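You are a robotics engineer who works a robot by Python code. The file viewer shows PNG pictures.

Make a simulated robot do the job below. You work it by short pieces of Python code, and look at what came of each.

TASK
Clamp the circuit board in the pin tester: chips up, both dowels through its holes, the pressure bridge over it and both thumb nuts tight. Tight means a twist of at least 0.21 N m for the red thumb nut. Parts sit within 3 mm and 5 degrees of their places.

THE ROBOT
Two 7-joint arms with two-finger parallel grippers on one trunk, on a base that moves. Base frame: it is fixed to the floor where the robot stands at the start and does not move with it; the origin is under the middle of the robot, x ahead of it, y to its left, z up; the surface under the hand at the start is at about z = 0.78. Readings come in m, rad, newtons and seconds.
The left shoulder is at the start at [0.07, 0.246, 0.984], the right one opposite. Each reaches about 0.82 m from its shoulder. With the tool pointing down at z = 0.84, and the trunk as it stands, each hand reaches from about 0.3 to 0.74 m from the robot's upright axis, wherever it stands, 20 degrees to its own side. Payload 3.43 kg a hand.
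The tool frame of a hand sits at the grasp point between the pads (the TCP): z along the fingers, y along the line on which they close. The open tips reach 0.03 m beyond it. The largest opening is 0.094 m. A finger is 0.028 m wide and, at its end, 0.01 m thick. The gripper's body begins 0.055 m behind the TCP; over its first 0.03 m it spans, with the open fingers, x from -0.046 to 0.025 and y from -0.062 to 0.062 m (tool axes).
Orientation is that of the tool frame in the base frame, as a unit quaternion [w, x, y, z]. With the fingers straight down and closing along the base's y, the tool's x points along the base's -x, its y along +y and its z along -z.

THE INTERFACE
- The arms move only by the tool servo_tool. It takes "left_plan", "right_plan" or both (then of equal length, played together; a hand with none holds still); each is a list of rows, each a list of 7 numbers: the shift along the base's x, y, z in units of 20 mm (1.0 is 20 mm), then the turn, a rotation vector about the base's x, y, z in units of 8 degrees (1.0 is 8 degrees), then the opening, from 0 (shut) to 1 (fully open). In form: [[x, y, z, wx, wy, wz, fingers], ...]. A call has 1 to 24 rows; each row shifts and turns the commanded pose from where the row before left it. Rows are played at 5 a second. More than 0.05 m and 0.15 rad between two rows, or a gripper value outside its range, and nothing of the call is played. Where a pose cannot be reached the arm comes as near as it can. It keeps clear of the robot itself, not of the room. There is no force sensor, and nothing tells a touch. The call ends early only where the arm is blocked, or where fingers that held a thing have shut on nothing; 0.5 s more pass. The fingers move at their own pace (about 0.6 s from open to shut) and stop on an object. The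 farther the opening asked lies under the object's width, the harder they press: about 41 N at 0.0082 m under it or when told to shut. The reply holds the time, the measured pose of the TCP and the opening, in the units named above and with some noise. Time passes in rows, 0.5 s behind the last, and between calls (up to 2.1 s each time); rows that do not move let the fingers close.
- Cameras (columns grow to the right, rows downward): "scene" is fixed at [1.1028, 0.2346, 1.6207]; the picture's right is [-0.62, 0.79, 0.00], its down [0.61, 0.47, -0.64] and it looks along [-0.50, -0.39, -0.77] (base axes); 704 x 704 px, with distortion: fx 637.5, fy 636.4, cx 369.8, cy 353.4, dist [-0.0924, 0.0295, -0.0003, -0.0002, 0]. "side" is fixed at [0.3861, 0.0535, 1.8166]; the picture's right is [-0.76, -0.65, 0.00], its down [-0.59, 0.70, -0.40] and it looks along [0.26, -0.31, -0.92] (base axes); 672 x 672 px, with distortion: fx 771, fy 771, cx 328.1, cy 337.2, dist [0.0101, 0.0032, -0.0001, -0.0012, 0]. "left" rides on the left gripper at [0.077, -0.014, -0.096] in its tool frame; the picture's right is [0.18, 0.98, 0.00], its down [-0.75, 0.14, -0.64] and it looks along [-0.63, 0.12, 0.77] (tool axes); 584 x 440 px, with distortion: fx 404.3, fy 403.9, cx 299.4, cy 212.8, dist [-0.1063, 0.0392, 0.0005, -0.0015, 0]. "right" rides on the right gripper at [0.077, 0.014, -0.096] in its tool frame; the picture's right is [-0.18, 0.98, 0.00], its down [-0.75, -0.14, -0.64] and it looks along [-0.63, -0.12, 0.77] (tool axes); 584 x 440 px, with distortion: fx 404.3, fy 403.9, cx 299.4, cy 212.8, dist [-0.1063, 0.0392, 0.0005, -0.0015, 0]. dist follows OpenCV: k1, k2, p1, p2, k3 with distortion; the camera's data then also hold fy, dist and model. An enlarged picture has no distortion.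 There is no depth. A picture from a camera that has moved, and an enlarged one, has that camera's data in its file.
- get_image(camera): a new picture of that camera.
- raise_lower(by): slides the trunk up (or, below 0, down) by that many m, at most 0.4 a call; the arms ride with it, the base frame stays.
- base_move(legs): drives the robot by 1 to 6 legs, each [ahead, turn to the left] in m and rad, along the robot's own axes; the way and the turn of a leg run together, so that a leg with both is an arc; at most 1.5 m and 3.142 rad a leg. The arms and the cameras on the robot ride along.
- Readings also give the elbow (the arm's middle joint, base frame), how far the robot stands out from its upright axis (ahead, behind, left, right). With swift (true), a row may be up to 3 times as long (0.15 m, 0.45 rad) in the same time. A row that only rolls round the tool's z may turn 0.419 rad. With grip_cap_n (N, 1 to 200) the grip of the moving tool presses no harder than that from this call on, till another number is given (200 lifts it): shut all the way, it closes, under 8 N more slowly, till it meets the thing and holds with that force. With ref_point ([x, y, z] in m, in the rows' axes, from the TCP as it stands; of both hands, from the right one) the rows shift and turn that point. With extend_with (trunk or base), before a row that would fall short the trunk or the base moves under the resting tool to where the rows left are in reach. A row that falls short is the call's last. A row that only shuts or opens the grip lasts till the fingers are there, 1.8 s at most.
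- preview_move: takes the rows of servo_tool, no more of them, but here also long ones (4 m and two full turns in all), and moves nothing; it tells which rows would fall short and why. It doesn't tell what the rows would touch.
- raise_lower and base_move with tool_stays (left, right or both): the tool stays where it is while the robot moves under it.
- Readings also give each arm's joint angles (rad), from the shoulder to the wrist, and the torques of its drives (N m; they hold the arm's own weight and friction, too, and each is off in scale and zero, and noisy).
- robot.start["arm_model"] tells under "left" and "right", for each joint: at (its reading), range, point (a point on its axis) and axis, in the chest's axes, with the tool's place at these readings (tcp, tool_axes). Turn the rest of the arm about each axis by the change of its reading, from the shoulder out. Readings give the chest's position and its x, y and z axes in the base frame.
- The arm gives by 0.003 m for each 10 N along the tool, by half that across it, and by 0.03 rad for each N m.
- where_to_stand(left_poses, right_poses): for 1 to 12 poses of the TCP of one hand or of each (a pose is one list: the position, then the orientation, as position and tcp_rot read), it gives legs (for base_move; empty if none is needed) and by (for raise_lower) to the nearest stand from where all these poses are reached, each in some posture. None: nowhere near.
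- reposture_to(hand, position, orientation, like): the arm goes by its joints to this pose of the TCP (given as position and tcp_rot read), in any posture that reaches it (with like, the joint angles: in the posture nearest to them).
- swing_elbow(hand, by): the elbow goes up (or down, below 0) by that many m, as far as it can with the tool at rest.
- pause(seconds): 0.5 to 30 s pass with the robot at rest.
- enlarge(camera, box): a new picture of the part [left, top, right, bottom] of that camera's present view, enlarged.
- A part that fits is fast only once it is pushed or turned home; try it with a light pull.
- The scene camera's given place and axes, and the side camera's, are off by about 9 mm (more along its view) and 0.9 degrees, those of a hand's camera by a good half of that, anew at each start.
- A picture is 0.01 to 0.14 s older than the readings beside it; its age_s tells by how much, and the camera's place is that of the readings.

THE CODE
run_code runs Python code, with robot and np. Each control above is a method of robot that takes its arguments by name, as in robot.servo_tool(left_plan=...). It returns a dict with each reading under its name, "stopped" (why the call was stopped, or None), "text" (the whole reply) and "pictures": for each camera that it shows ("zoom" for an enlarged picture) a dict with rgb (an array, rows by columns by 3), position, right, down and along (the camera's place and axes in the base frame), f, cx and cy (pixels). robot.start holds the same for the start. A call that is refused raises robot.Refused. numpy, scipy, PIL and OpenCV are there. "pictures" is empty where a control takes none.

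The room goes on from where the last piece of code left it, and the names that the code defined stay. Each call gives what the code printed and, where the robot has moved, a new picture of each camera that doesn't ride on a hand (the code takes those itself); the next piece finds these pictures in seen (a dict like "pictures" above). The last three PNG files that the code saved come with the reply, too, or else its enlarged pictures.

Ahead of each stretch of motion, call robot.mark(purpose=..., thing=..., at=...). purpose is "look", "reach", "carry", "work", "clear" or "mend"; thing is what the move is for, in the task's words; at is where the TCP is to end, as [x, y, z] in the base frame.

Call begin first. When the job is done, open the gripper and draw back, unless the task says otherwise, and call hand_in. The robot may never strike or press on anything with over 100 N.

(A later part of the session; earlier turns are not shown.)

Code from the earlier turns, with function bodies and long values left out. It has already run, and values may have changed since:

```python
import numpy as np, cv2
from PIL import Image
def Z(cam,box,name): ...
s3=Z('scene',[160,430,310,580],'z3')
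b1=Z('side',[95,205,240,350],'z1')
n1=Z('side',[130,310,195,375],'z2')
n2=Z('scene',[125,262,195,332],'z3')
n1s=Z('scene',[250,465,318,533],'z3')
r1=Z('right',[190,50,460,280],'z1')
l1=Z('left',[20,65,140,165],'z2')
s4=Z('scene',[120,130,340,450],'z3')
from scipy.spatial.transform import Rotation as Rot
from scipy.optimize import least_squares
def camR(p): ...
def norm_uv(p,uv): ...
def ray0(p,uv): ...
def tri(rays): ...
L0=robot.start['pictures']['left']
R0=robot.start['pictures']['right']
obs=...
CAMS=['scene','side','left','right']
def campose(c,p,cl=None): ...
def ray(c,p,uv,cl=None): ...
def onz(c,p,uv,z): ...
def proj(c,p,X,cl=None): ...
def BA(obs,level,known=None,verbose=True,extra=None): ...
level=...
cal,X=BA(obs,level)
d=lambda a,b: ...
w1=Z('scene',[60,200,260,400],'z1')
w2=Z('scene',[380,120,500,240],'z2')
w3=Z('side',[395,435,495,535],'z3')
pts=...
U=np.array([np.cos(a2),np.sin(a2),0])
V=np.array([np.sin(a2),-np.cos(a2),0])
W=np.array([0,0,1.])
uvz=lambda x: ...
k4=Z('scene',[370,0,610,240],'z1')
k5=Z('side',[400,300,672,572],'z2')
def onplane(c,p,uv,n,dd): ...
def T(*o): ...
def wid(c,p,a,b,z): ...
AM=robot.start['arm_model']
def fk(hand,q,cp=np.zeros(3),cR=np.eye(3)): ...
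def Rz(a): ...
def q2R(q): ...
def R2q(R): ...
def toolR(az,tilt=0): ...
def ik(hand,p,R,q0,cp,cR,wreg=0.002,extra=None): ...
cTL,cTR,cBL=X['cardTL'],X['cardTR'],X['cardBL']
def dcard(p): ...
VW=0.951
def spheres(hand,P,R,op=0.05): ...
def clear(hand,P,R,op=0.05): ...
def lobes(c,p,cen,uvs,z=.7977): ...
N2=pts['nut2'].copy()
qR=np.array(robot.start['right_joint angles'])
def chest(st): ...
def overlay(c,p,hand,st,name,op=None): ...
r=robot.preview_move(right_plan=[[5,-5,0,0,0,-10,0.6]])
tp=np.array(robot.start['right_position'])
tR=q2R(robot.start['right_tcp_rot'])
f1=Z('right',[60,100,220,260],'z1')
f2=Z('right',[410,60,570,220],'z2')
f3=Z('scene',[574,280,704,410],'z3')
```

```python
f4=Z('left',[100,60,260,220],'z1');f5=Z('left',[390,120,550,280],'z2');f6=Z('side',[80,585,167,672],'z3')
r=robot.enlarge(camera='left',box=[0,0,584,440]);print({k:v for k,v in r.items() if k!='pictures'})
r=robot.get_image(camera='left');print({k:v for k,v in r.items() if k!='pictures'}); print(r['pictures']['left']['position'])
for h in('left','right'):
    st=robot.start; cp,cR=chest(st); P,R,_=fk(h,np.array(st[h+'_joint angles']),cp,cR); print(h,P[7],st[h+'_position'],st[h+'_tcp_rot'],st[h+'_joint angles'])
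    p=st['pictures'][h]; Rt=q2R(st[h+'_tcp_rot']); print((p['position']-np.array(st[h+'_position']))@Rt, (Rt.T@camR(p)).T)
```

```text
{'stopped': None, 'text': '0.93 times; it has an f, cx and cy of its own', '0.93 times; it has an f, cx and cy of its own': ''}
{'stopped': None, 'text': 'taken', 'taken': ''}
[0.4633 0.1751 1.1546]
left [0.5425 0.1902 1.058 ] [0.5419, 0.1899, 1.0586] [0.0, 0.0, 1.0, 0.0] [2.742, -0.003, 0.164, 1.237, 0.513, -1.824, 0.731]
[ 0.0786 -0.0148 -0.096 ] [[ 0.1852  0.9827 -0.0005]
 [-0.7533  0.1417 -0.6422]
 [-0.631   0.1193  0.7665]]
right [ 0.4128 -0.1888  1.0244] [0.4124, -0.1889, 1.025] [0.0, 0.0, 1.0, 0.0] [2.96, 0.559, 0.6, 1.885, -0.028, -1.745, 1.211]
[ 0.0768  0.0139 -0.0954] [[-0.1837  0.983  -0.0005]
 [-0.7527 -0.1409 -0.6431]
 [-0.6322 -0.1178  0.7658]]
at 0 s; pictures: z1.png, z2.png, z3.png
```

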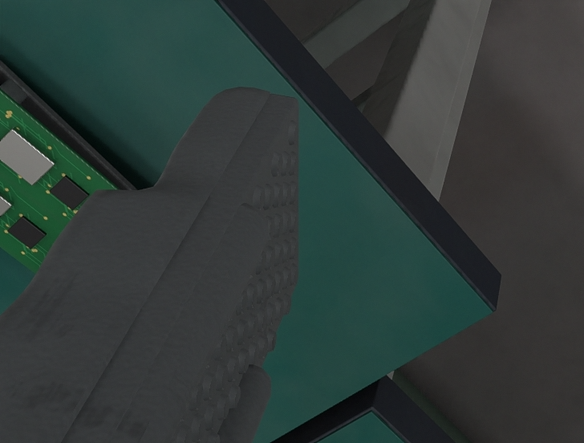

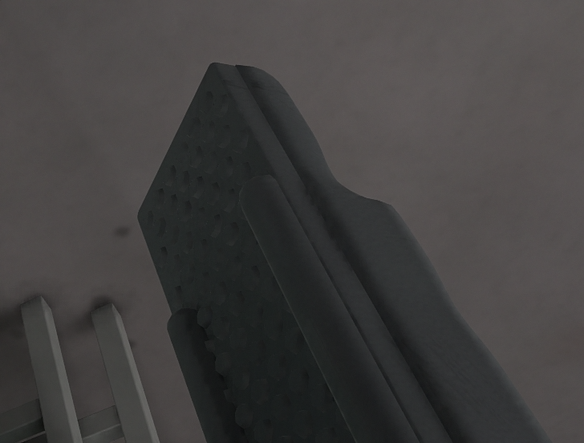

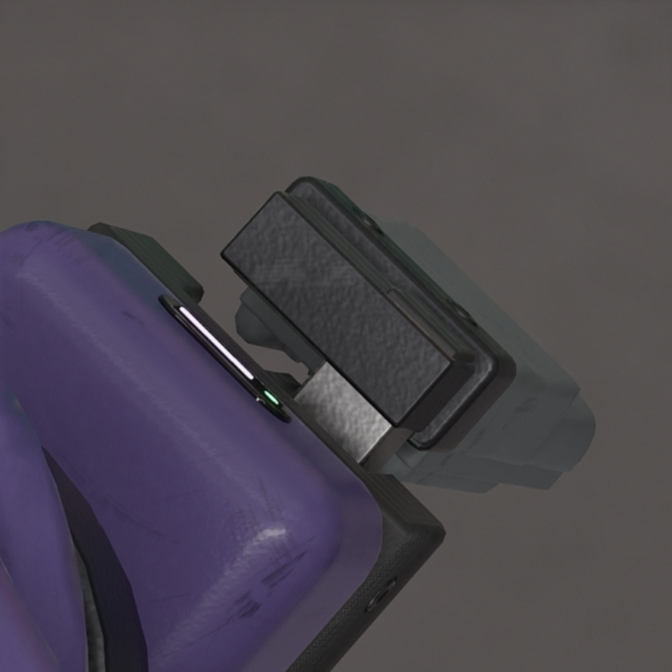

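```python
import copy
MOUNT={}
for h,s in(('left',-1),('right',1)):
    M=np.array([[-0.1845*s,0.98285,0],[-0.753,-0.1413*s,-0.64265],[-0.6316,-0.11855*s,0.76615]]).T
    u_,_,v_=np.linalg.svd(M); MOUNT[h]=(np.array([.077,.014*s,-.096]),u_@v_)
POSES={}   # id -> (hand, p, R)
def tool_from_pic(h,p):
    R=camR(p)@MOUNT[h][1].T; return np.array(p['position'])-R@MOUNT[h][0],R
def addpose(name,h,st,pic=None):
    ps=[np.array(st[h+'_position'])];Rs=[q2R(st[h+'_tcp_rot'])]
    if pic is not None:
        a,b=tool_from_pic(h,pic);ps.append(a);Rs.append(b)
    POSES[name]=(h,np.mean(ps,0),Rot.from_matrix(Rs).mean().as_matrix())
addpose('L0','left',robot.start,L0);addpose('R0','right',robot.start,R0)
for p in(L0,l1,f4,f5):p['pose']='L0'
for p in(R0,r1,f1,f2):p['pose']='R0'
# tool points: (pose id, (sx, sy), opening, cam, pic, uv)
tips=[('R0',(1,-1),.094,'right',f1,(318,96)),('R0',(-1,-1),.094,'right',f1,(398,264)),('R0',(1,1),.094,'right',f2,(135.5,83)),('R0',(-1,1),.094,'right',f2,(128,283)),
('R0',(1,-1),.094,'scene',w2,(180,474)),('R0',(-1,-1),.094,'scene',w2,(121,527)),('R0',(-1,1),.094,'scene',w2,(411.5,660.5)),
('L0',(1,-1),.094,'left',f4,(298,97)),('L0',(-1,-1),.094,'left',f4,(298,278)),('L0',(1,1),.094,'left',f5,(212,62)),('L0',(-1,1),.094,'left',f5,(137,216)),
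('L0',(-1,-1),.094,'scene',f3,(94,412)),('L0',(-1,1),.094,'scene',f3,(496,614)),('L0',(-1,-1),.094,'side',f6,(999,999))][:-1]
tips.append(('L0',(1,-1),.094,'side',f6,(551,490)))
from scipy.sparse import lil_matrix
PD={}
def vpose(c,p,cl=None,pd=None):
    e=(cl or cal)[c]
    if c in MOUNT and 'pose' in p:
        tp,tR=tpose(p['pose'],pd); o=tp+tR@MOUNT[c][0]; R=tR@MOUNT[c][1]
    else: o=np.array(p['position'],float);R=p.setdefault('_R',camR(p))
    return o+R@e[:3],R@Rot.from_rotvec(e[3:]).as_matrix()
def tpose(name,pd=None):
    h,tp,tR=POSES[name]; d=(PD if pd is None else pd).get(name)
    return (tp,tR) if d is None else (tp+d[:3],Rot.from_rotvec(d[3:]).as_matrix()@tR)
campose=lambda c,p,cl=None: vpose(c,p,cl)
FP=np.array([.013,.03,0.])
def BA2(obs,level,known=None,extra=None,show=None,psig=(0.0006,0.0012)):
    global cal,PD,FP
    names=list(obs); pn=sorted({p['pose'] for o in obs.values() for c,p,uv in o if 'pose' in p}|{t[0] for t in tips})
    X0=np.array([tri([ray(c,p,uv) for c,p,uv in obs[k]])[0] if len(obs[k])>1 else onz(*obs[k][0],0.8) for k in names])
    n0=27+6*len(pn)
    def unpack(v): return {c:v[6*i:6*i+6] for i,c in enumerate(CAMS)},v[24:27],dict(zip(pn,v[27:n0].reshape(-1,6))),dict(zip(names,v[n0:].reshape(-1,3)))
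    Q={k:[norm_uv(p,uv) for c,p,uv in obs[k]] for k in names}; QT=[norm_uv(t[4],t[5]) for t in tips]
    def tipX(t,fp,pd):
        tp,tR=tpose(t[0],pd); return tp+tR@np.array([t[1][0]*fp[0],t[1][1]*(t[2]/2+fp[2]),fp[1]])
    def res(v):
        cl,fp,pd,X=unpack(v); r=[]; cache={}
        def one(c,p,x,q,s0):
            key=(c,p.get('pose'))
            if key not in cache: cache[key]=vpose(c,p,cl,pd)
            o,R=cache[key]; w=(x-o)@R
            r.extend((w[:2]/w[2]-q)/np.hypot(0.8/p['f'],s0/w[2]))
        for k in names:
            for (c,p,uv),q in zip(obs[k],Q[k]): one(c,p,X[k],q,0.00012)
        for t,q in zip(tips,QT): one(t[3],t[4],tipX(t,fp,pd),q,0.0003)
        for c in CAMS:
            s=1 if c in('scene','side') else 0.55
            r.extend(cl[c][:3]/(np.array([.005,.005,.008])*s));r.extend(cl[c][3:]/(np.radians(.55)*s))
        r.extend((fp-np.array([.013,.03,0]))/np.array([.002,.001,.001]))
        for k in pn: r.extend(pd[k][:3]/psig[0]);r.extend(pd[k][3:]/psig[1])
        for g in level:
            zs=np.array([X[k][2] for k in g]); r.extend((zs-zs.mean())/0.0002)
        for k,(z,s) in (known or {}).items(): r.append((X[k][2]-z)/s)
        if extra: r.extend(extra(X))
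        return np.array(r)
    v0=np.r_[np.concatenate([cal[c] for c in CAMS]),FP,np.concatenate([PD.get(k,np.zeros(6)) for k in pn]),X0.ravel()]
    sol=least_squares(res,v0,loss='soft_l1',x_scale=0.001,max_nfev=25)
    cal,FP,PD,X=unpack(sol.x)
    sd=np.sqrt(np.diag(np.linalg.pinv(sol.jac.T@sol.jac)))
    for i,c in enumerate(CAMS): print(c,np.round(cal[c][:3]*1000,1),np.round(np.degrees(cal[c][3:]),2),'sd',np.round(sd[6*i:6*i+3]*1000,1))
    print('finger',FP*1000,'cost',round(sol.cost,1),len(sol.fun)-len(v0))
    for k in pn: print(k,np.round(PD[k]*1000,1))
    print('tips',[round(float(np.linalg.norm(proj(t[3],t[4],tipX(t,FP,PD))-t[5])),1) for t in tips])
    for i,k in enumerate(names):
        e=[round(float(np.linalg.norm(proj(c,p,X[k])-uv)),1) for c,p,uv in obs[k]]
        if show is None or k in show or max(e)>2.5: print(k,X[k],uvz(X[k])[:2],'sd',np.round(sd[n0+3*i:n0+3+3*i]*1000,1),e)
    return X
obs['nut2']=[('scene',n2,(340.5,334))]; level.append(['nut1','nut2'])
tc1=Z('scene',[480,540,530,590],'z1');tc2=Z('side',[45,535,95,585],'z2')
X=BA2(obs,level)
```

```text
scene [0.4 2.8 4.6] [ 0.35 -0.32  0.43] sd [2.5 1.8 2.3]
side [-2.6  0.1  0.5] [-0.07  0.34 -0.04] sd [2.1 2.3 2.1]
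left [-5.   2.3 -3. ] [-0.13  0.33 -0.33] sd [0.5 0.8 1. ]
right [1.8 1.3 8.9] [-0.33  0.33 -0.49] sd [0.6 0.9 1. ]
finger [13.7566 30.0719  0.7814] cost 25.9 113
L0 [ 0.  -0.  -0.2  0.1 -0.   0.2]
R0 [-0.1 -0.   0.2  0.  -0.1 -0.1]
tips [0.3, 3.2, 0.5, 3.3, 4.0, 0.9, 0.7, 0.5, 1.6, 0.9, 0.3, 0.9, 0.4, 1.3]
studA [ 0.5113 -0.2434  0.8761] [0.1947 0.5318] sd [0.7 0.9 1.4] [0.3, 0.7, 0.6]
studB [ 0.6178 -0.1377  0.8761] [0.3446 0.5309] sd [0.7 0.8 1.4] [0.5, 0.5, 0.3]
dowA [ 0.5344 -0.2282  0.8494] [0.2218 0.5371] sd [0.8 0.9 1.4] [0.3, 0.3]
dowB [ 0.5836 -0.1416  0.8494] [0.3175 0.5097] sd [0.7 0.8 1.4] [0.5, 0.5]
pfA [ 0.5533 -0.2279  0.8388] [0.2355 0.5501] sd [0.8 0.9 1.4] [0.4, 0.8, 0.4]
pnA [ 0.5268 -0.201   0.8388] [0.2354 0.5124] sd [0.7 0.8 1.4] [0.9, 0.8, 0.1]
pfB [ 0.602  -0.1799  0.8387] [0.3038 0.5499] sd [0.8 0.9 1.4] [0.4, 0.4, 1.4]
pnB [ 0.5752 -0.153   0.8388] [0.3036 0.512 ] sd [0.7 0.8 1.4] [0.1, 0.2, 0.3]
cfA [ 0.5355 -0.2957  0.8301] [0.1753 0.586 ] sd [0.8 1.1 1.4] [0.3, 0.4, 1.3]
cnA [ 0.4587 -0.2177  0.8301] [0.175  0.4766] sd [0.8 0.9 1.4] [0.1, 0.4, 0.4]
cfB [ 0.67   -0.1625  0.8301] [0.3646 0.5851] sd [0.8 0.9 1.4] [0.3, 0.5, 1.8]
cnB [ 0.5931 -0.085   0.83  ] [0.3639 0.4759] sd [0.7 0.7 1.4] [0.3, 0.7, 1.3]
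h1 [ 0.6836 -0.0499  0.8009] [0.4531 0.5143] sd [0.8 0.8 1.4] [0.5, 0.1, 0.2]
h2 [0.7266 0.0401 0.8009] [0.5468 0.4802] sd [0.9 0.8 1.4] [0.0, 0.0]
b1 [ 0.6842 -0.0597  0.8008] [0.4467 0.5217] sd [0.8 0.8 1.4] [0.5, 0.1, 0.6]
b2 [ 0.6424 -0.023   0.8009] [0.4425 0.4662] sd [0.8 0.7 1.4] [0.2, 0.2, 0.4]
b3 [0.7149 0.0594 0.8009] [0.5519 0.4582] sd [0.9 0.8 1.4] [0.4, 0.4]
b4 [0.7564 0.0229 0.8009] [0.556  0.5133] sd [1.  0.8 1.4] [0.4, 0.4]
g1 [ 0.8805 -0.2791  0.7995] [0.4333 0.8158] sd [1.2 1.4 1.8] [0.3, 0.3]
g2 [ 0.968  -0.1573  0.7995] [0.581  0.7901] sd [1.4 1.3 1.8] [0.4, 0.4]
gc1 [ 0.8921 -0.3057  0.7994] [0.4229 0.8429] sd [1.3 1.4 1.8] [0.4, 0.3]
gc2 [ 0.8516 -0.2767  0.7994] [0.4142 0.7938] sd [1.2 1.3 1.8] [0.3, 0.3]
gc3 [ 0.9566 -0.1307  0.7995] [0.5914 0.7631] sd [1.3 1.2 1.8] [0.2, 0.2]
gc4 [ 0.9968 -0.1595  0.7995] [0.6    0.8119] sd [1.4 1.3 1.8] [0.4, 0.4]
nut1 [ 0.8481 -0.1288  0.799 ] [0.5153 0.6858] sd [1.1 1.1 1.6] [0.2, 0.1, 0.3]
cardTL [ 0.822  -0.305   1.0427] [0.3733 0.7934] sd [1.1 1.5 1.7] [0.7, 0.6]
cardTR [ 0.5111 -0.5867  1.0426] [-0.046   0.7767] sd [1.3 1.8 1.7] [1.1, 0.5]
cardBL [ 0.7194 -0.1922  0.7842] [0.379 0.641] sd [1.1 1.2 2. ] [0.8, 0.6, 0.9]
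nut2 [ 0.688  -0.5906  0.799 ] [0.0776 0.9034] sd [1.3 2.  1.7] [0.0]
at 0 s; pictures: z1.png, z2.png
```

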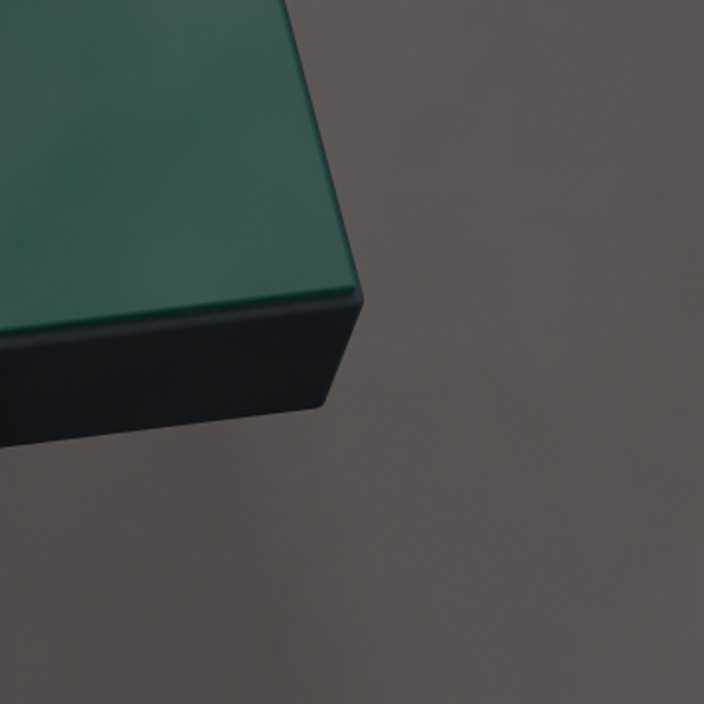

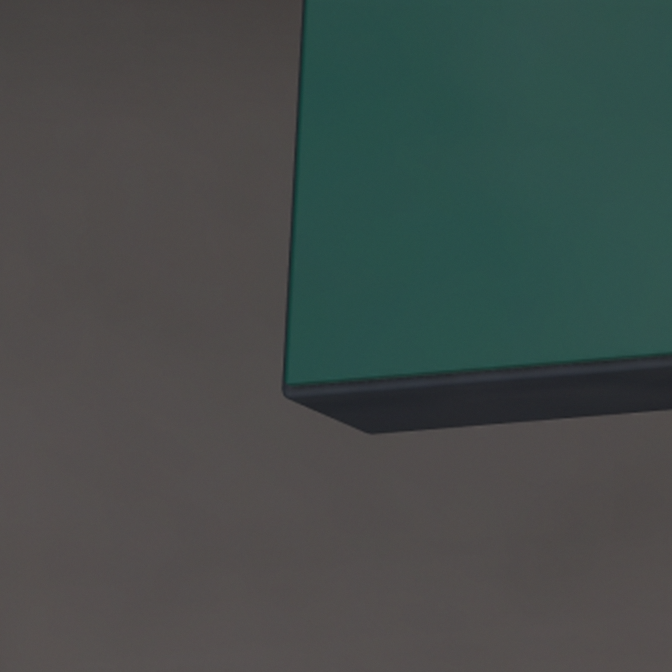

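```python
obs['tabFL']=[('scene',tc1,(354,287)),('side',tc2,(288,383)),('left',f4,(493,311))]
X=BA2(obs,level,show=['tabFL','nut1','nut2','g1','h1','studA'])
sA=Z('scene',[335,283,395,343],'z1');sB=Z('scene',[350,340,400,390],'z2');dB=Z('side',[270,400,330,460],'z3')
dA=robot.enlarge(camera='side',box=[355,392,415,452])['pictures']['zoom']
zt=X['tabFL'][2]
print('wall',uvz(onz('scene',w1,(280,340),zt)),uvz(onz('scene',n2,(128,350),zt)),uvz(onz('scene',n2,(69,700),zt)),uvz(onz('scene',n2,(184,3),zt)))
print('nut body bottom',onplane('scene',n1s,(343,481),U,onz('scene',n1s,(330,434),X['nut1'][2])@U), onplane('side',n1,(330,478),V,onz('side',n1,(309,438),X['nut1'][2])@V))
print('bridge bottom',onplane('scene',s3,(151,630),U,X['gc4']@U),onplane('side',b1,(74,438),V,X['gc3']@V))
```

```text
scene [0.6 2.9 4.6] [ 0.35 -0.33  0.41] sd [2.4 1.7 2.3]
side [-2.8  0.2  0.5] [-0.06  0.35 -0.06] sd [2.  2.1 2.1]
left [-5.   2.1 -3. ] [-0.2   0.32 -0.27] sd [0.5 0.8 1. ]
right [1.8 1.3 8.9] [-0.33  0.34 -0.5 ] sd [0.6 0.8 0.9]
finger [13.7672 30.0608  0.7753] cost 26.2 116
L0 [ 0.   0.  -0.1  0.2 -0.1  0.1]
R0 [-0.  -0.   0.2 -0.  -0.1 -0.1]
tips [0.4, 3.2, 0.6, 3.1, 3.9, 1.0, 0.6, 0.2, 2.0, 1.3, 0.2, 0.9, 0.3, 1.2]
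studA [ 0.5114 -0.2433  0.8761] [0.1947 0.5318] sd [0.7 0.9 1.3] [0.3, 0.6, 0.6]
h1 [ 0.6836 -0.0499  0.8008] [0.4531 0.5142] sd [0.8 0.8 1.4] [0.5, 0.1, 0.3]
g1 [ 0.8806 -0.279   0.7994] [0.4334 0.8157] sd [1.2 1.3 1.8] [0.3, 0.3]
nut1 [ 0.8481 -0.1287  0.799 ] [0.5154 0.6857] sd [1.1 1.  1.6] [0.2, 0.1, 0.5]
nut2 [ 0.6881 -0.5906  0.799 ] [0.0778 0.9035] sd [1.3 2.  1.6] [0.0]
tabFL [0.7283 0.1679 0.7788] [0.6375 0.3901] sd [1.  0.8 1.4] [0.1, 0.2, 0.3]
wall [0.0528 0.9513 0.7788] [0.0555 0.9511 0.7788] [0.1468 0.9507 0.7788] [-0.0448  0.9521  0.7788]
nut body bottom [ 0.8606 -0.1187  0.7847] [ 0.838  -0.1162  0.7844]
bridge bottom [ 0.9969 -0.1594  0.7921] [ 0.9564 -0.1307  0.7916]
at 0 s; pictures: z1.png, z2.png, z3.png
```

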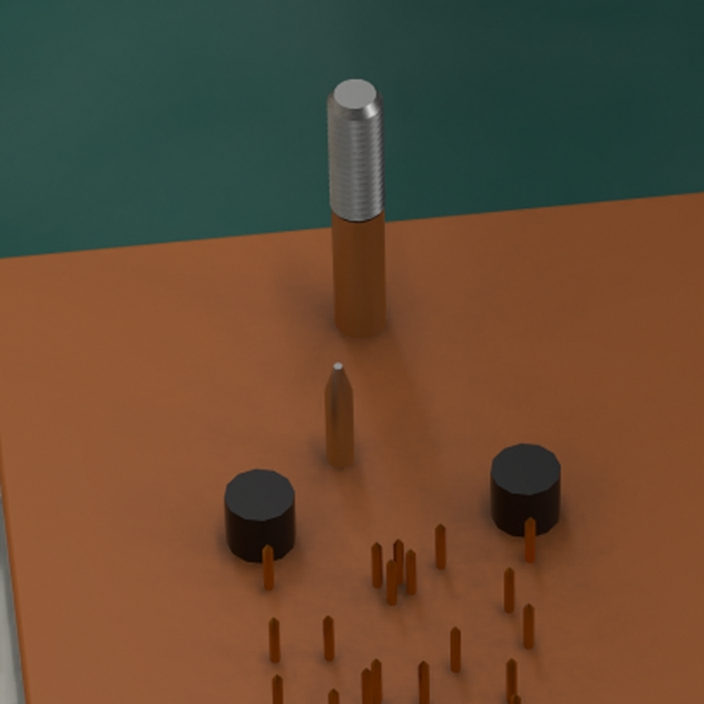

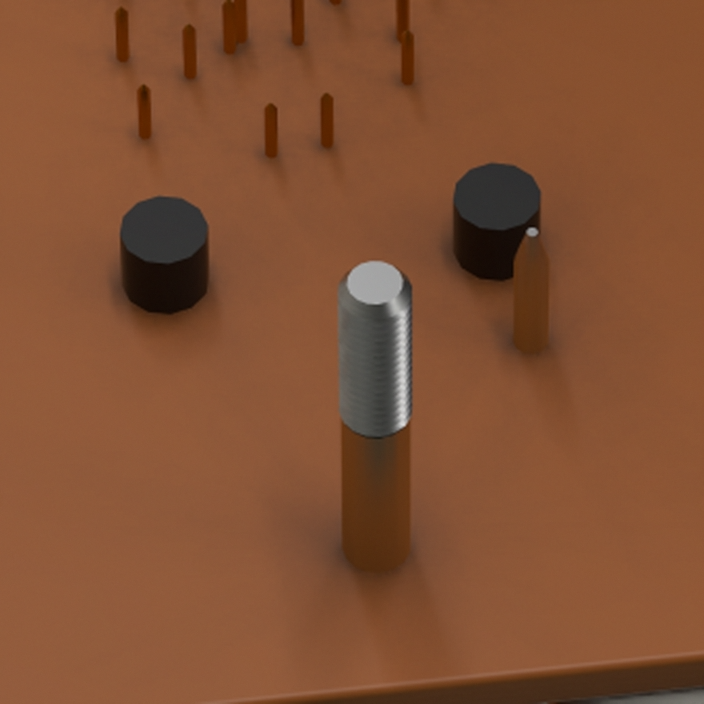

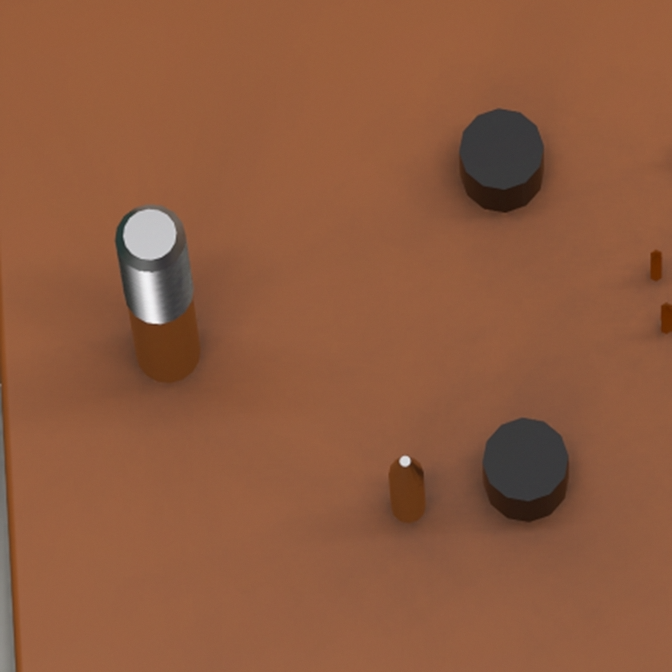

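```python
import json,time
ST=robot.start
LOG=[]
def rec(r,show=True,hands=('left','right')):
    global ST
    ST=r; LOG.append({k:v for k,v in r.items() if k!='pictures'})
    if r['stopped']: print('STOPPED',r['stopped'],r['text'])
    if show:
        print('t',r['time'],'base',r.get('robot x, y, heading'),'chest',r.get('chest position'))
        for h in hands: print(h,r[h+'_position'],r[h+'_tcp_rot'],'op',r[h+'_opening'],'q',r[h+'_joint angles'],'tau',r[h+'_joint torques'],'elb',uvz(np.array(r[h+'_elbow'])))
    return r
N2=X['nut2'].copy()
robot.mark(purpose='reach',thing='red thumb nut behind the card',at=[0.782,-0.189,1.28])
r=rec(robot.raise_lower(by=0.255)); print(r['text'][:300])
```

```text
t 3.5 base [-0.0007, -0.0005, -0.001] chest [0.0014, 0.0007, 1.2376]
left [0.5443, 0.1905, 1.3113] [0.0, 0.0, 1.0, 0.0] op 0.0939 q [2.74, -0.003, 0.164, 1.239, 0.511, -1.82, 0.728] tau [17.72, 0.35, 0.57, -11.03, 0.07, -0.07, 0.02] elb [ 0.3179 -0.0258  1.4938]
right [0.4115, -0.1881, 1.279] [0.0, 0.0, 1.0, 0.0] op 0.0943 q [2.958, 0.559, 0.599, 1.887, -0.031, -1.742, 1.21] tau [9.8, -2.66, 4.93, -6.03, 0.13, -0.05, 0.09] elb [-0.1729  0.3729  1.4868]
time: 3.5
left_position: [0.5443, 0.1905, 1.3113]
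left_tcp_rot: [0.0, 0.0, 1.0, 0.0]
left_opening: 0.0939
left_joint angles: [2.74, -0.003, 0.164, 1.239, 0.511, -1.82, 0.728]
left_joint torques: [17.72, 0.35, 0.57, -11.03, 0.07, -0.07, 0.02]
left_elbow: [0.2089, 0.241, 1.4938]
right_position: [0.411
at 4 s; pictures: scene, side
```

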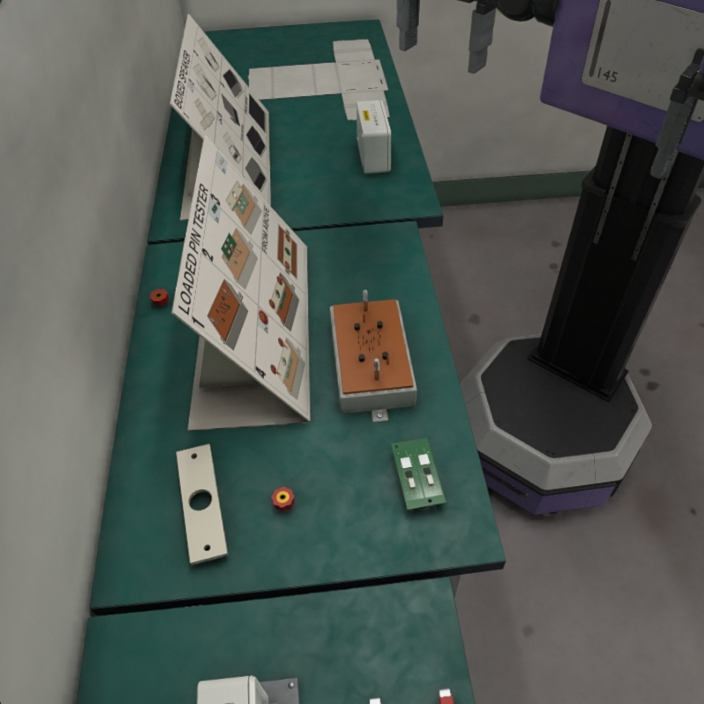

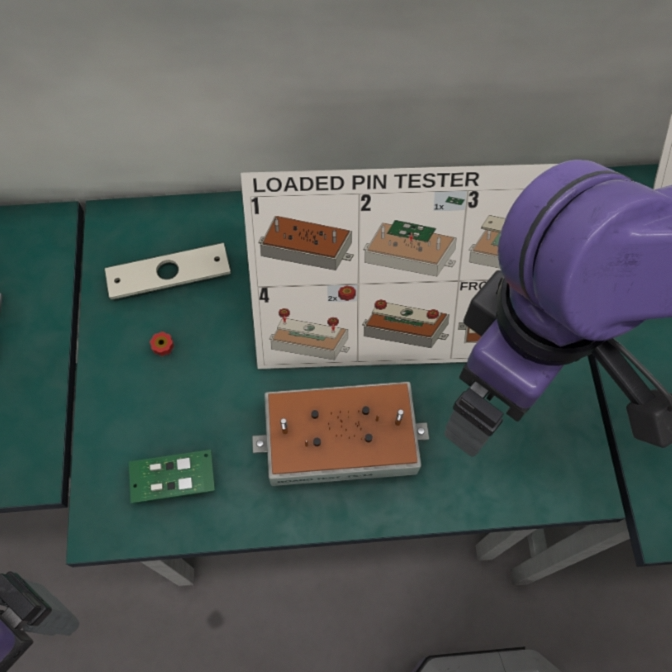

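```python
def G(cam,name=None):
    p=robot.get_image(camera=cam)['pictures'][cam]
    if name: Image.fromarray(p['rgb']).save(name+'.png')
    return p
R1=G('right');L1=G('left')
for h,p in(('left',L1),('right',R1)):
    a,b=tool_from_pic(h,p); cp,cR=chest(ST); print(h,a,R2q(b),fk(h,np.array(ST[h+'_joint angles']),cp,cR)[0][7])
r=rec(robot.base_move(legs=[[0.37,0]]))
R2=G('right','z1');L2=G('left','z2')
for h,p in(('left',L2),('right',R2)):
    a,b=tool_from_pic(h,p); cp,cR=chest(ST); print(h,a,R2q(b),fk(h,np.array(ST[h+'_joint angles']),cp,cR)[0][7])
```

```text
left [0.5416 0.1892 1.3122] [-0.0005188431856165043, -0.00018358885128205143, 0.9999998270478323, -0.00020736727796831874] [0.5432 0.1907 1.3105]
right [ 0.412  -0.1904  1.2783] [-5.029808277057655e-05, 0.0002122573773125018, 0.9999999684557952, -0.0001245203486659235] [ 0.4133 -0.1883  1.277 ]
t 6.7 base [0.3641, 0.0011, 0.004] chest [0.3667, 0.0009, 1.239]
left [0.9078, 0.1912, 1.3141] [0.001, -0.002, 1.0, 0.0] op 0.0939 q [2.744, -0.003, 0.164, 1.239, 0.513, -1.824, 0.731] tau [18.17, 0.61, 0.23, -10.19, -0.01, 0.04, -0.03] elb [0.5805 0.2306 1.497 ]
right [0.78, -0.1876, 1.2794] [0.001, -0.001, 1.0, 0.001] op 0.0943 q [2.96, 0.557, 0.6, 1.885, -0.028, -1.745, 1.211] tau [9.89, -2.57, 4.74, -5.52, -0.01, 0.08, 0.04] elb [0.0971 0.6335 1.4829]
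left [0.9077 0.1925 1.3143] [0.0005466439663227858, -0.0015455878004008794, 0.9999985720258439, -0.0004102255457137508] [0.907  0.1928 1.3142]
right [ 0.78   -0.1876  1.2794] [0.0005338407859474572, -0.0015986091159366138, 0.9999982721827789, -0.0007842795206115554] [ 0.779  -0.1864  1.2801]
at 7 s; pictures: scene, side, z1.png, z2.png
```

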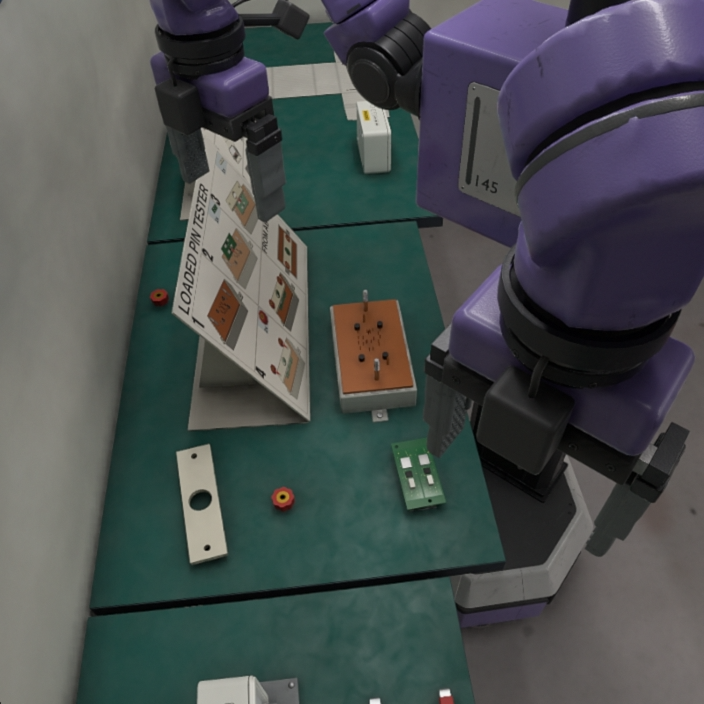

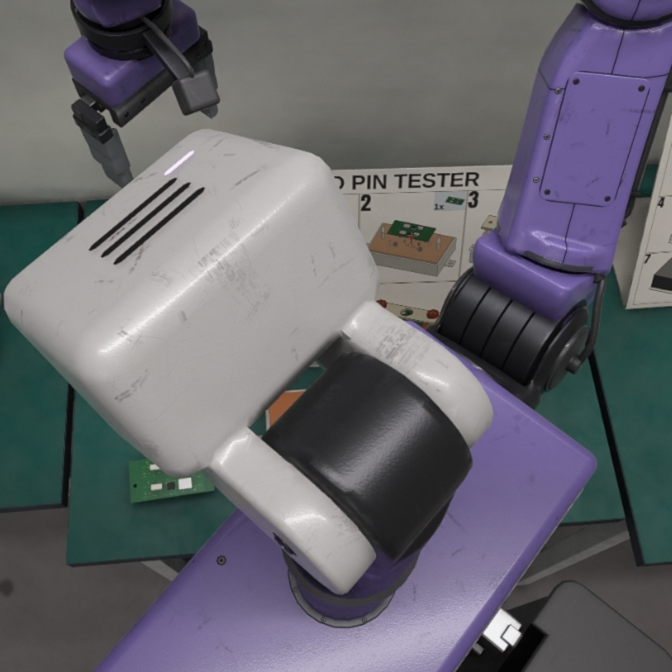

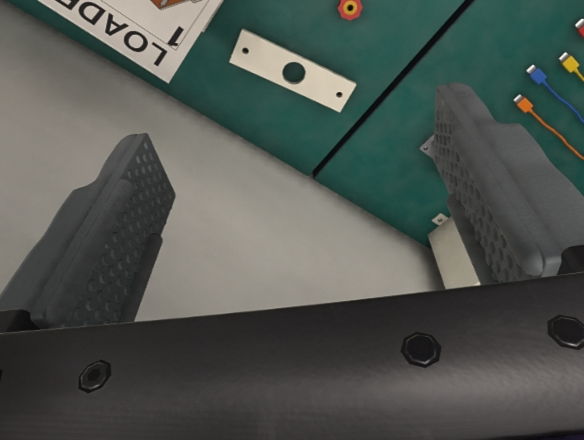

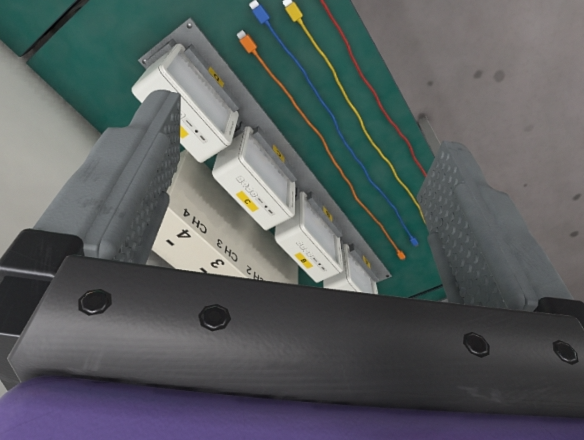

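```python
addpose('R2','right',ST,R2);R2['pose']='R2'
r2a=Z('right',[150,0,380,170],'z1');r2a['pose']='R2'
g2s=Z('scene',[160,105,290,235],'z2')
addpose('R1','right',LOG[0],R1);R1['pose']='R1';addpose('L1','left',LOG[0],L1);L1['pose']='L1';addpose('L2','left',ST,L2)
for k in ['g1','g2','gc1','gc2','gc3','gc4','nut1','cardTL']: print(k,proj('right',r2a,X[k]))
tp,tR=tpose('R2')
for s in[(1,-1),(-1,-1),(-1,1)]: print(s,proj('scene',g2s,tp+tR@np.array([s[0]*FP[0],s[1]*(.047+FP[2]),FP[1]])))
g2l=Z('scene',[400,370,650,570],'z3')
tp,tR=tpose('L2')
for s in[(1,-1),(-1,-1),(-1,1)]: print(s,proj('scene',g2l,tp+tR@np.array([s[0]*FP[0],s[1]*(.047+FP[2]),FP[1]])))
```

```text
g1 [246.9283 139.5855]
g2 [479.9917 250.5674]
gc1 [206.9683 168.253 ]
gc2 [237.424   84.7492]
gc3 [522.5728 225.1518]
gc4 [481.3287 294.7604]
nut1 [509.6444  25.9101]
cardTL [ 54.547  219.6665]
(1, -1) [278.4852 357.7013]
(-1, -1) [170.1455 424.8624]
(-1, 1) [535.8061 616.563 ]
(1, -1) [177.9546 225.7639]
(-1, -1) [110.5169 309.6233]
(-1, 1) [516.4504 566.2665]
at 7 s; pictures: z1.png, z2.png, z3.png
```

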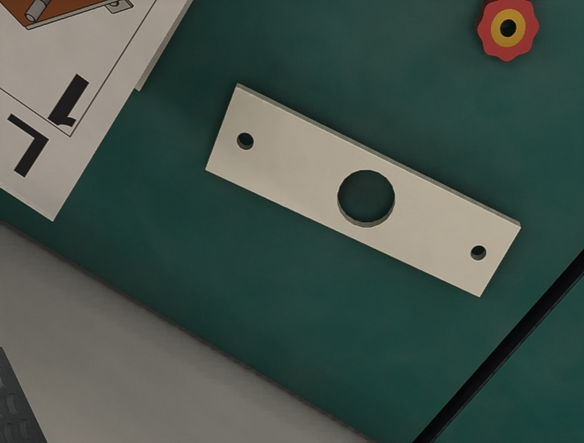

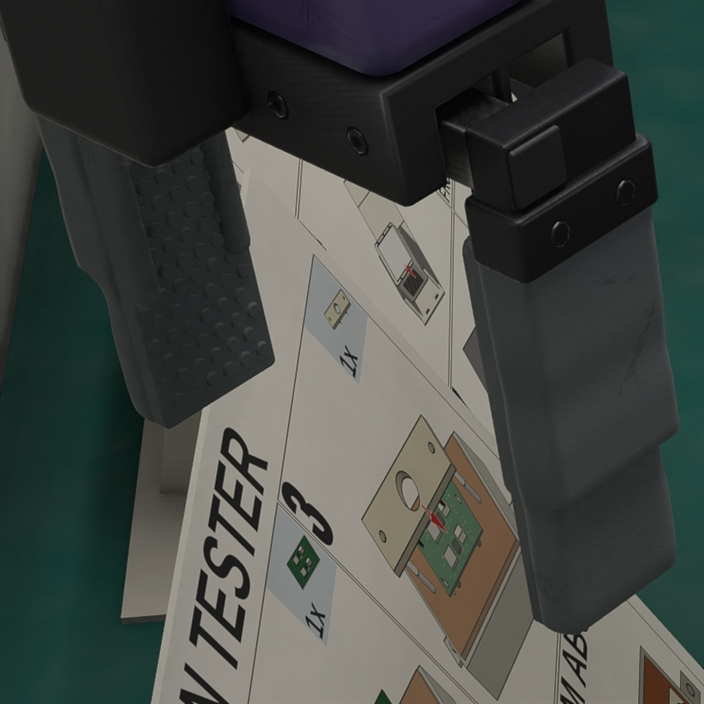

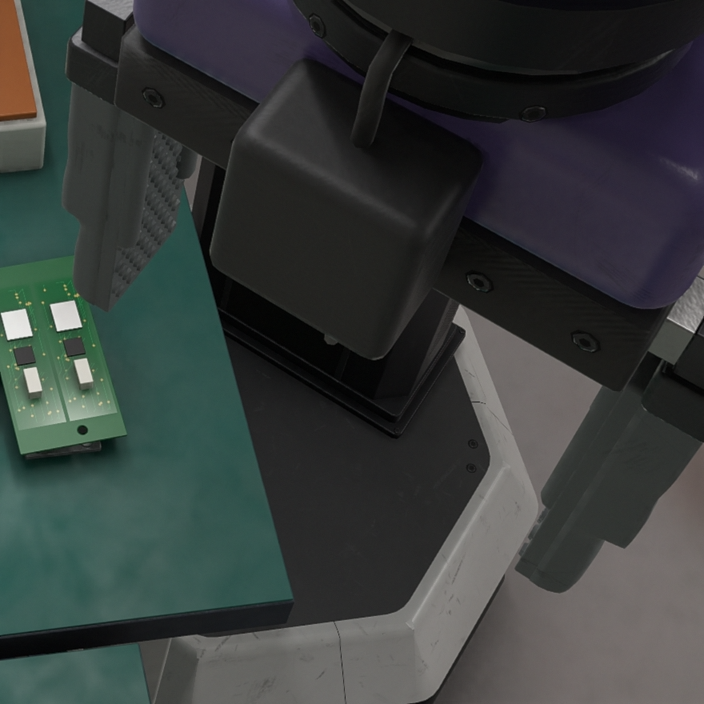

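```python
for k,uv in dict(g1=(245,141.3),g2=(478.3,252.7),gc1=(205,169.5),gc2=(235.5,86.5),gc3=(521,227.5),gc4=(479.5,297),nut1=(508,28.3),cardTL=(53,221.5)).items(): obs[k].append(('right',r2a,uv))
tips+= [('R2',(1,-1),.094,'scene',g2s,(275,363)),('R2',(-1,-1),.094,'scene',g2s,(167,430)),('L2',(-1,-1),.094,'scene',g2l,(109,311)),('L2',(-1,1),.094,'scene',g2l,(513,569))]
obs['studA'][0]=('scene',sA,(355,93.5));obs['studB'][0]=('scene',sB,(375,282.5));obs['studB'][1]=('side',dB,(149.5,234))
obs['dowA'][0]=('scene',sA,(338,366));obs['dowB']=[('scene',sB,(532,231.5)),('side',dB,(405,461.3))]
def blob(p,uv,r,fn):
    x0,y0=int(uv[0]-r),int(uv[1]-r); a=p['rgb'][max(y0,0):y0+2*r,max(x0,0):x0+2*r].astype(float)
    m=fn(a).astype(np.uint8); n,lab,stt,cen=cv2.connectedComponentsWithStats(m); i=1+np.argmax(stt[1:,4])
    return tuple(cen[i]+[max(x0,0),max(y0,0)]),stt[i]
for k,rr in(('studA',45),('dowA',20)):
    c,s=blob(dA,proj('side',dA,X[k]),rr,lambda a:cv2.erode((a[...,2]>165).astype(np.uint8),np.ones((3,3)))); print(k,c,s,proj('side',dA,X[k])); obs[k][1]=('side',dA,c)
X=BA2(obs,level,show=['tabFL','nut1','nut2','g1','h1','studA','studB','dowA','dowB'],psig=(0.0008,0.001))
cTL,cTR,cBL=X['cardTL'],X['cardTR'],X['cardBL'];N2=X['nut2'].copy();zt=X['tabFL'][2]
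VW=onz('scene',n2,(128,350),zt)@V+0.001;print('VW',VW)
def est(h,st=None,pic=None):
    st=st or ST; cp,cR=chest(st); P,R,_=fk(h,np.array(st[h+'_joint angles']),cp,cR)
    ps=[np.array(st[h+'_position']),P[7]];Rs=[q2R(st[h+'_tcp_rot'])]
    if pic is not None: a,b=tool_from_pic(h,pic);ps.append(a);Rs.append(b)
    return np.mean(ps,0),Rot.from_matrix(Rs).mean().as_matrix()
CMD={'right':[*est('right',pic=R2),1.0],'left':[*est('left',pic=L2),1.0]}
def ease(n):
    t=np.arange(1,n+1)/n; return 0.5*(t+(3*t**2-2*t**3))
def seg(p0,R0_,o0,p1,R1_,o1,n,rv=None,lin=False):
    s=np.arange(1,n+1)/n if lin else ease(n)
    rv=Rot.from_matrix(R1_@R0_.T).as_rotvec() if rv is None else rv
    return [(p0+(p1-p0)*a,Rot.from_rotvec(rv*a).as_matrix()@R0_,o0+(o1-o0)*a) for a in s]
def rows_of(h,poses):
    p,R,_=CMD[h];rows=[]
    for p1,R1_,o in poses:
        rows.append([float(a) for a in np.r_[(p1-p)/0.02,np.degrees(Rot.from_matrix(R1_@R.T).as_rotvec())/8,np.clip(o,0,1)]]);p,R=p1,R1_
    return rows
def play(h,poses,show=True,**kw):
    for i in range(0,len(poses),24):
        ch=poses[i:i+24]; r=rec(robot.servo_tool(**{h+'_plan':rows_of(h,ch)},**kw),show=show and i+24>=len(poses),hands=(h,))
        CMD[h]=[ch[-1][0].copy(),ch[-1][1].copy(),ch[-1][2]]
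        if r['stopped']: raise RuntimeError('stopped')
    if show:
        p,R=est(h); print('  err mm',np.round((p-CMD[h][0])*1000,1),'deg',np.round(np.degrees(Rot.from_matrix(R@CMD[h][1].T).as_rotvec()),2))
    return r
def sim(h,poses,every=1):
    q=np.array(ST[h+'_joint angles']);cp,cR=chest(ST)
    for i,(p,R,o) in enumerate(poses):
        q,e=ik(h,p,R,q,cp,cR);P,Rt,_=fk(h,q,cp,cR)
        if i%every==0 or i==len(poses)-1: print(i,uvz(p),round(e,4),np.round(q,2),'elb',np.round(uvz(P[3]),3),clear(h,P,Rt,o*.094))
RG2=toolR(80.4,18)
PG2=np.array([N2[0],N2[1],N2[2]-0.007])-RG2[:,2]*0.0245
print('grasp',PG2,uvz(PG2),'low corner',(PG2+RG2@np.array([.014,0,.03]))[2]-zt)
pre=PG2-V*0.018+W*0.29
path=seg(*CMD['right'],pre,RG2,0.52,16)
sim('right',path+seg(pre,RG2,.52,PG2,RG2,.52,8),2)
print(robot.preview_move(right_plan=rows_of('right',path+seg(pre,RG2,.52,PG2,RG2,.52,8)))['text'])
```

```text
studA (np.float64(511.8245711123409), np.float64(224.26452684006642)) [  21   25   50   48 1807] [511.1588 221.5238]
dowA (np.float64(255.5), np.float64(264.5)) [19 17  6  6 32] [254.9245 265.9599]
scene [1.8 2.3 4.4] [ 0.34 -0.41  0.48] sd [1.2 1.1 1.5]
side [-3.   0.1 -0.2] [-0.05  0.38 -0.04] sd [1.7 1.8 1.6]
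left [-4.9  2.1 -3.1] [-0.2   0.27 -0.27] sd [0.4 0.8 0.9]
right [1.7 1.5 8.9] [-0.23  0.35 -0.49] sd [0.4 0.7 0.9]
finger [13.745 30.102  0.798] cost 28.4 140
L0 [-0.  -0.  -0.1  0.1 -0.   0. ]
L2 [-0.1  0.1 -0.1 -0.1  0.  -0.1]
R0 [-0.1 -0.2  0.5 -0.5 -0.4 -0.5]
R2 [ 0.2 -0.  -0.2  0.5  0.3  0.5]
tips [0.6, 3.2, 0.7, 3.4, 3.6, 1.3, 0.9, 0.2, 1.8, 1.2, 0.4, 1.3, 0.3, 1.4, 0.6, 0.5, 1.1, 1.1]
studA [ 0.5109 -0.2435  0.8763] [0.1943 0.5316] sd [0.7 0.8 1.3] [0.3, 0.5, 0.9]
studB [ 0.6175 -0.1379  0.8764] [0.3443 0.5309] sd [0.6 0.6 1.3] [0.3, 0.4, 0.2]
dowA [ 0.5343 -0.2287  0.8494] [0.2213 0.5374] sd [0.7 0.8 1.3] [0.2, 0.2]
dowB [ 0.5835 -0.142   0.8495] [0.3172 0.51  ] sd [0.7 0.7 1.3] [0.7, 0.7]
h1 [ 0.6835 -0.0502  0.8009] [0.4528 0.5144] sd [0.7 0.7 1.3] [0.5, 0.2, 0.3]
g1 [ 0.8805 -0.2796  0.7996] [0.4328 0.8161] sd [0.9 1.  1.5] [0.2, 0.3, 0.2]
nut1 [ 0.848  -0.1291  0.7992] [0.515 0.686] sd [0.8 0.8 1.4] [0.4, 0.2, 0.5, 0.3]
nut2 [ 0.6878 -0.5916  0.7992] [0.0768 0.904 ] sd [1.1 1.7 1.5] [0.0]
tabFL [0.7284 0.1676 0.7788] [0.6374 0.3904] sd [0.8 0.7 1.4] [0.2, 0.3, 0.4]
VW 0.9528399368557868
grasp [ 0.6891 -0.5842  0.8155] [0.0829 0.8996 0.8155] low corner 0.0038438818245813966
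0 [0.413  0.687  1.2732] 0.0 [ 2.97  0.62  0.59  1.93 -0.08 -1.75  1.29] elb [0.081 0.638 1.477] ('fing', 0.209, 'wrist', 0.208)
2 [0.3777 0.7078 1.2553] 0.0 [ 2.97  0.81  0.61  2.03 -0.23 -1.84  1.56] elb [0.045 0.666 1.443] ('fing', 0.189, 'wrist', 0.194)
4 [0.3323 0.7346 1.2322] 0.0 [ 2.97  1.07  0.61  2.13 -0.36 -2.03  1.92] elb [0.005 0.693 1.385] ('fing', 0.165, 'body', 0.174)
6 [0.2809 0.7648 1.2061] 0.0 [ 2.97  1.38  0.62  2.2  -0.4  -2.37  2.34] elb [-0.03   0.708  1.305] ('fing', 0.132, 'body', 0.149)
8 [0.2276 0.7963 1.179 ] 0.0 [ 2.75  1.67  0.85  2.24 -0.26 -2.86  2.86] elb [-0.051  0.7    1.226] ('fing', 0.101, 'body', 0.118)
10 [0.1762 0.8266 1.1529] 0.0 [ 2.34  1.81  1.2   2.22 -0.43 -2.86  2.91] elb [-0.077  0.671  1.202] ('fing', 0.081, 'body', 0.088)
12 [0.1309 0.8533 1.1298] 0.0 [ 2.33  1.93  1.18  2.17 -0.59 -2.86  2.95] elb [-0.089  0.65   1.178] ('fing', 0.069, 'body', 0.059)
14 [0.0956 0.8741 1.1119] 0.0 [ 2.39  2.01  1.12  2.11 -0.73 -2.86  2.98] elb [-0.092  0.637  1.159] ('fing', 0.072, 'body', 0.035)
16 [0.0829 0.8831 1.0811] 0.0 [ 2.52  2.1   0.97  2.08 -0.89 -2.85  2.94] elb [-0.084  0.628  1.127] ('fing', 0.072, 'body', 0.025)
18 [0.0829 0.8878 1.0052] 0.0 [ 2.82  2.41  0.72  2.05 -1.31 -2.86  2.72] elb [-0.034  0.6    1.039] ('cam', 0.037, 'body', 0.021)
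20 [0.0829 0.8933 0.9157] 0.0 [ 2.79  2.53  0.61  1.94 -1.87 -2.32  2.27] elb [-0.025  0.572  1.018] ('fore', -0.016, 'body', 0.015)
22 [0.0829 0.898  0.8398] 0.0 [ 2.77  2.53  0.48  1.78 -2.1  -1.98  2.12] elb [-0.025  0.566  1.016] ('fore', -0.043, 'body', 0.01)
23 [0.0829 0.8996 0.8155] 0.0 [ 2.77  2.53  0.44  1.72 -2.16 -1.89  2.08] elb [-0.023  0.567  1.014] ('fore', -0.041, 'body', 0.009)
every row is in reach
at 7 s; pictures: scene, side
```

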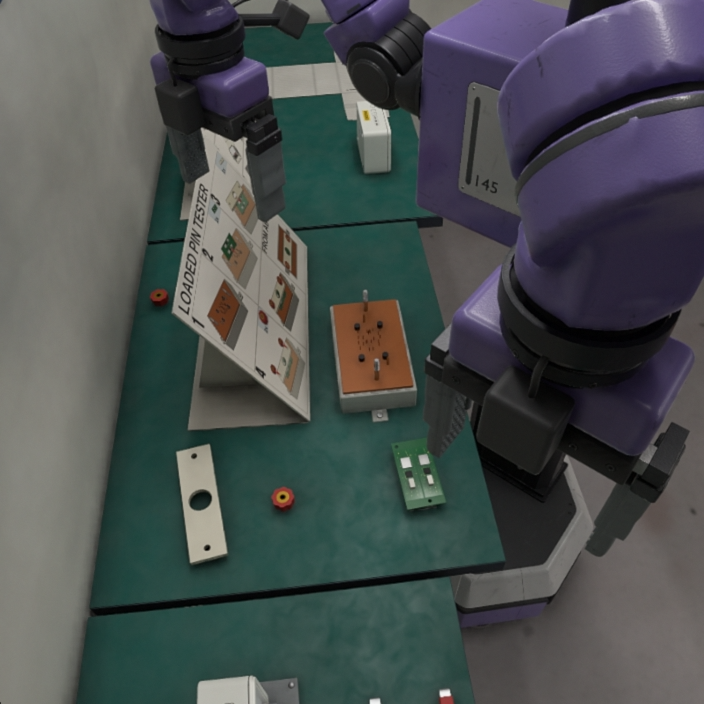

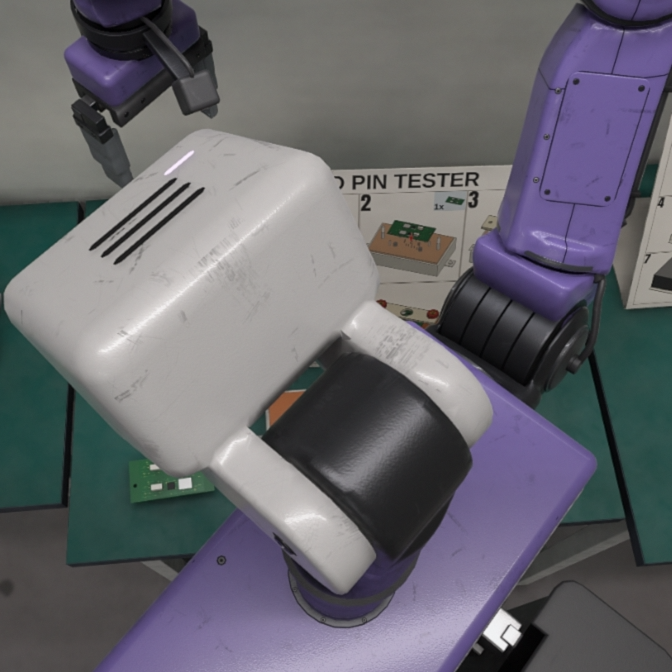

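```python
pre=PG2-V*0.035+W*0.32
cp,cR=chest(ST);q0=np.array(ST['right_joint angles'])
for eu in (0.08,0.12,0.16,0.2):
    q,e=ik('right',pre,RG2,np.array([2.8,.4,-.7,1.9,-.4,-1.6,2.2]),cp,cR,extra=lambda P:[0.2*(P[3]@U-eu)]);P,Rt,_=fk('right',q,cp,cR)
    print('PRE',eu,round(e,4),np.round(q,2),uvz(P[3]))
    qq=q.copy()
    for p,R,o in seg(pre,RG2,.52,PG2,RG2,.52,12):
        qq,e=ik('right',p,R,qq,cp,cR)
    P,Rt,_=fk('right',qq,cp,cR);print('   end',np.round(qq,2),uvz(P[3]),clear('right',P,Rt))
    if eu==0.12:
        qlike=q
        for a in np.linspace(0,1,9):
            P,Rt,_=fk('right',q0+(q-q0)*a,cp,cR);print('     ',uvz(P[7]),clear('right',P,Rt,.094))
```

```text
PRE 0.08 0.0011 [ 2.97  0.09 -0.84  2.13 -0.09 -0.77  1.32] [0.1568 0.5635 1.5179]
   end [ 1.95  0.52 -0.48  1.72 -0.19 -0.07  1.34] [0.2007 0.758  1.3065] ('fore', 0.014, 'body', 0.009)
PRE 0.12 0.0005 [ 2.97  0.09 -0.84  2.13 -0.09 -0.77  1.32] [0.157  0.5633 1.5179]
   end [ 1.95  0.52 -0.48  1.72 -0.19 -0.07  1.34] [0.2007 0.758  1.3065] ('fore', 0.014, 'body', 0.009)
      [0.4257 0.6786 1.2801] ('fing', 0.218, 'wrist', 0.215)
      [0.4119 0.7063 1.2364] ('fing', 0.169, 'wrist', 0.179)
      [0.3883 0.7355 1.1978] ('fing', 0.128, 'wrist', 0.145)
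      [0.3553 0.7651 1.1657] ('fing', 0.096, 'wrist', 0.115)
      [0.3136 0.7937 1.1413] ('fing', 0.063, 'wrist', 0.089)
      [0.264  0.8197 1.1256] ('fing', 0.054, 'wrist', 0.07)
      [0.208  0.8415 1.1192] ('fing', 0.055, 'wrist', 0.058)
      [0.147  0.8571 1.1226] ('fing', 0.059, 'fing', 0.044)
      [0.0829 0.8647 1.1354] ('fing', 0.069, 'fing', 0.029)
PRE 0.16 0.0 [ 2.96  0.08 -0.85  2.13 -0.07 -0.76  1.3 ] [0.1592 0.5632 1.5178]
   end [ 1.95  0.52 -0.48  1.72 -0.18 -0.07  1.32] [0.201  0.7579 1.3064] ('fore', 0.014, 'body', 0.009)
PRE 0.2 0.0 [ 2.85 -0.01 -0.9   2.13  0.18 -0.74  1.09] [0.1989 0.5657 1.5115]
   end [ 1.94  0.5  -0.49  1.72  0.12 -0.07  1.04] [0.2057 0.7572 1.3051] ('fore', 0.014, 'body', 0.009)
at 7 s; pictures: none, as the robot has not moved
```

```python
pre=PG2-V*0.04+W*0.315
qlike,e=ik('right',pre,RG2,np.array([2.8,.4,-.7,1.9,-.4,-1.6,2.2]),cp,cR,extra=lambda P:[0.2*(P[3]@U-0.19)]);print(qlike,e)
robot.mark(purpose='reach',thing='red thumb nut behind the card',at=[float(a) for a in PG2])
r=rec(robot.reposture_to(hand='right',position=[float(a) for a in pre],orientation=R2q(RG2),like=[float(a) for a in qlike]))
print(r['text'][-300:])
CMD['right']=[pre.copy(),RG2.copy(),1.0]
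R3=G('right','z1');addpose('R3','right',ST,R3);R3['pose']='R3'
print(est('right',pic=R3)[0]-pre, proj('right',R3,N2))
```

```text
[ 2.8814  0.0091 -0.8851  2.1494  0.1024 -0.7204  1.1415] 2.0188717822347363e-05
t 9.5 base [0.3641, 0.0011, 0.004] chest [0.3682, 0.0004, 1.2386]
left [0.9088, 0.1916, 1.313] [0.0, -0.002, 1.0, 0.0] op 0.0939 q [2.744, -0.003, 0.164, 1.239, 0.513, -1.824, 0.73] tau [18.51, 0.14, 0.32, -10.34, -0.04, -0.06, -0.04] elb [0.5805 0.2306 1.497 ]
right [0.6606, -0.5573, 1.1294] [0.102, 0.756, 0.636, -0.12] op 0.0943 q [2.88, 0.002, -0.894, 2.155, 0.119, -0.716, 1.124] tau [7.43, -7.16, -1.13, -5.17, -0.15, 0.21, 0.08] elb [0.1897 0.5671 1.5135]
08]
right_elbow: [0.5325, -0.2721, 1.5135]
trunk travel left (down, up): [-0.819, 0.021]
robot x, y, heading: [0.3641, 0.0011, 0.004]
stands out: [0.601, 0.272, 0.309, 0.589]
chest position: [0.3682, 0.0004, 1.2386]
chest axes: [[1.0, 0.0034, -0.0002], [-0.0034, 1.0, 0.0002], [0.0002, -0.0002, 1.0]]
[-0.0003 -0.0018 -0.0003] [ 318.814  -121.5892]
at 9 s; pictures: scene, side, z1.png
```

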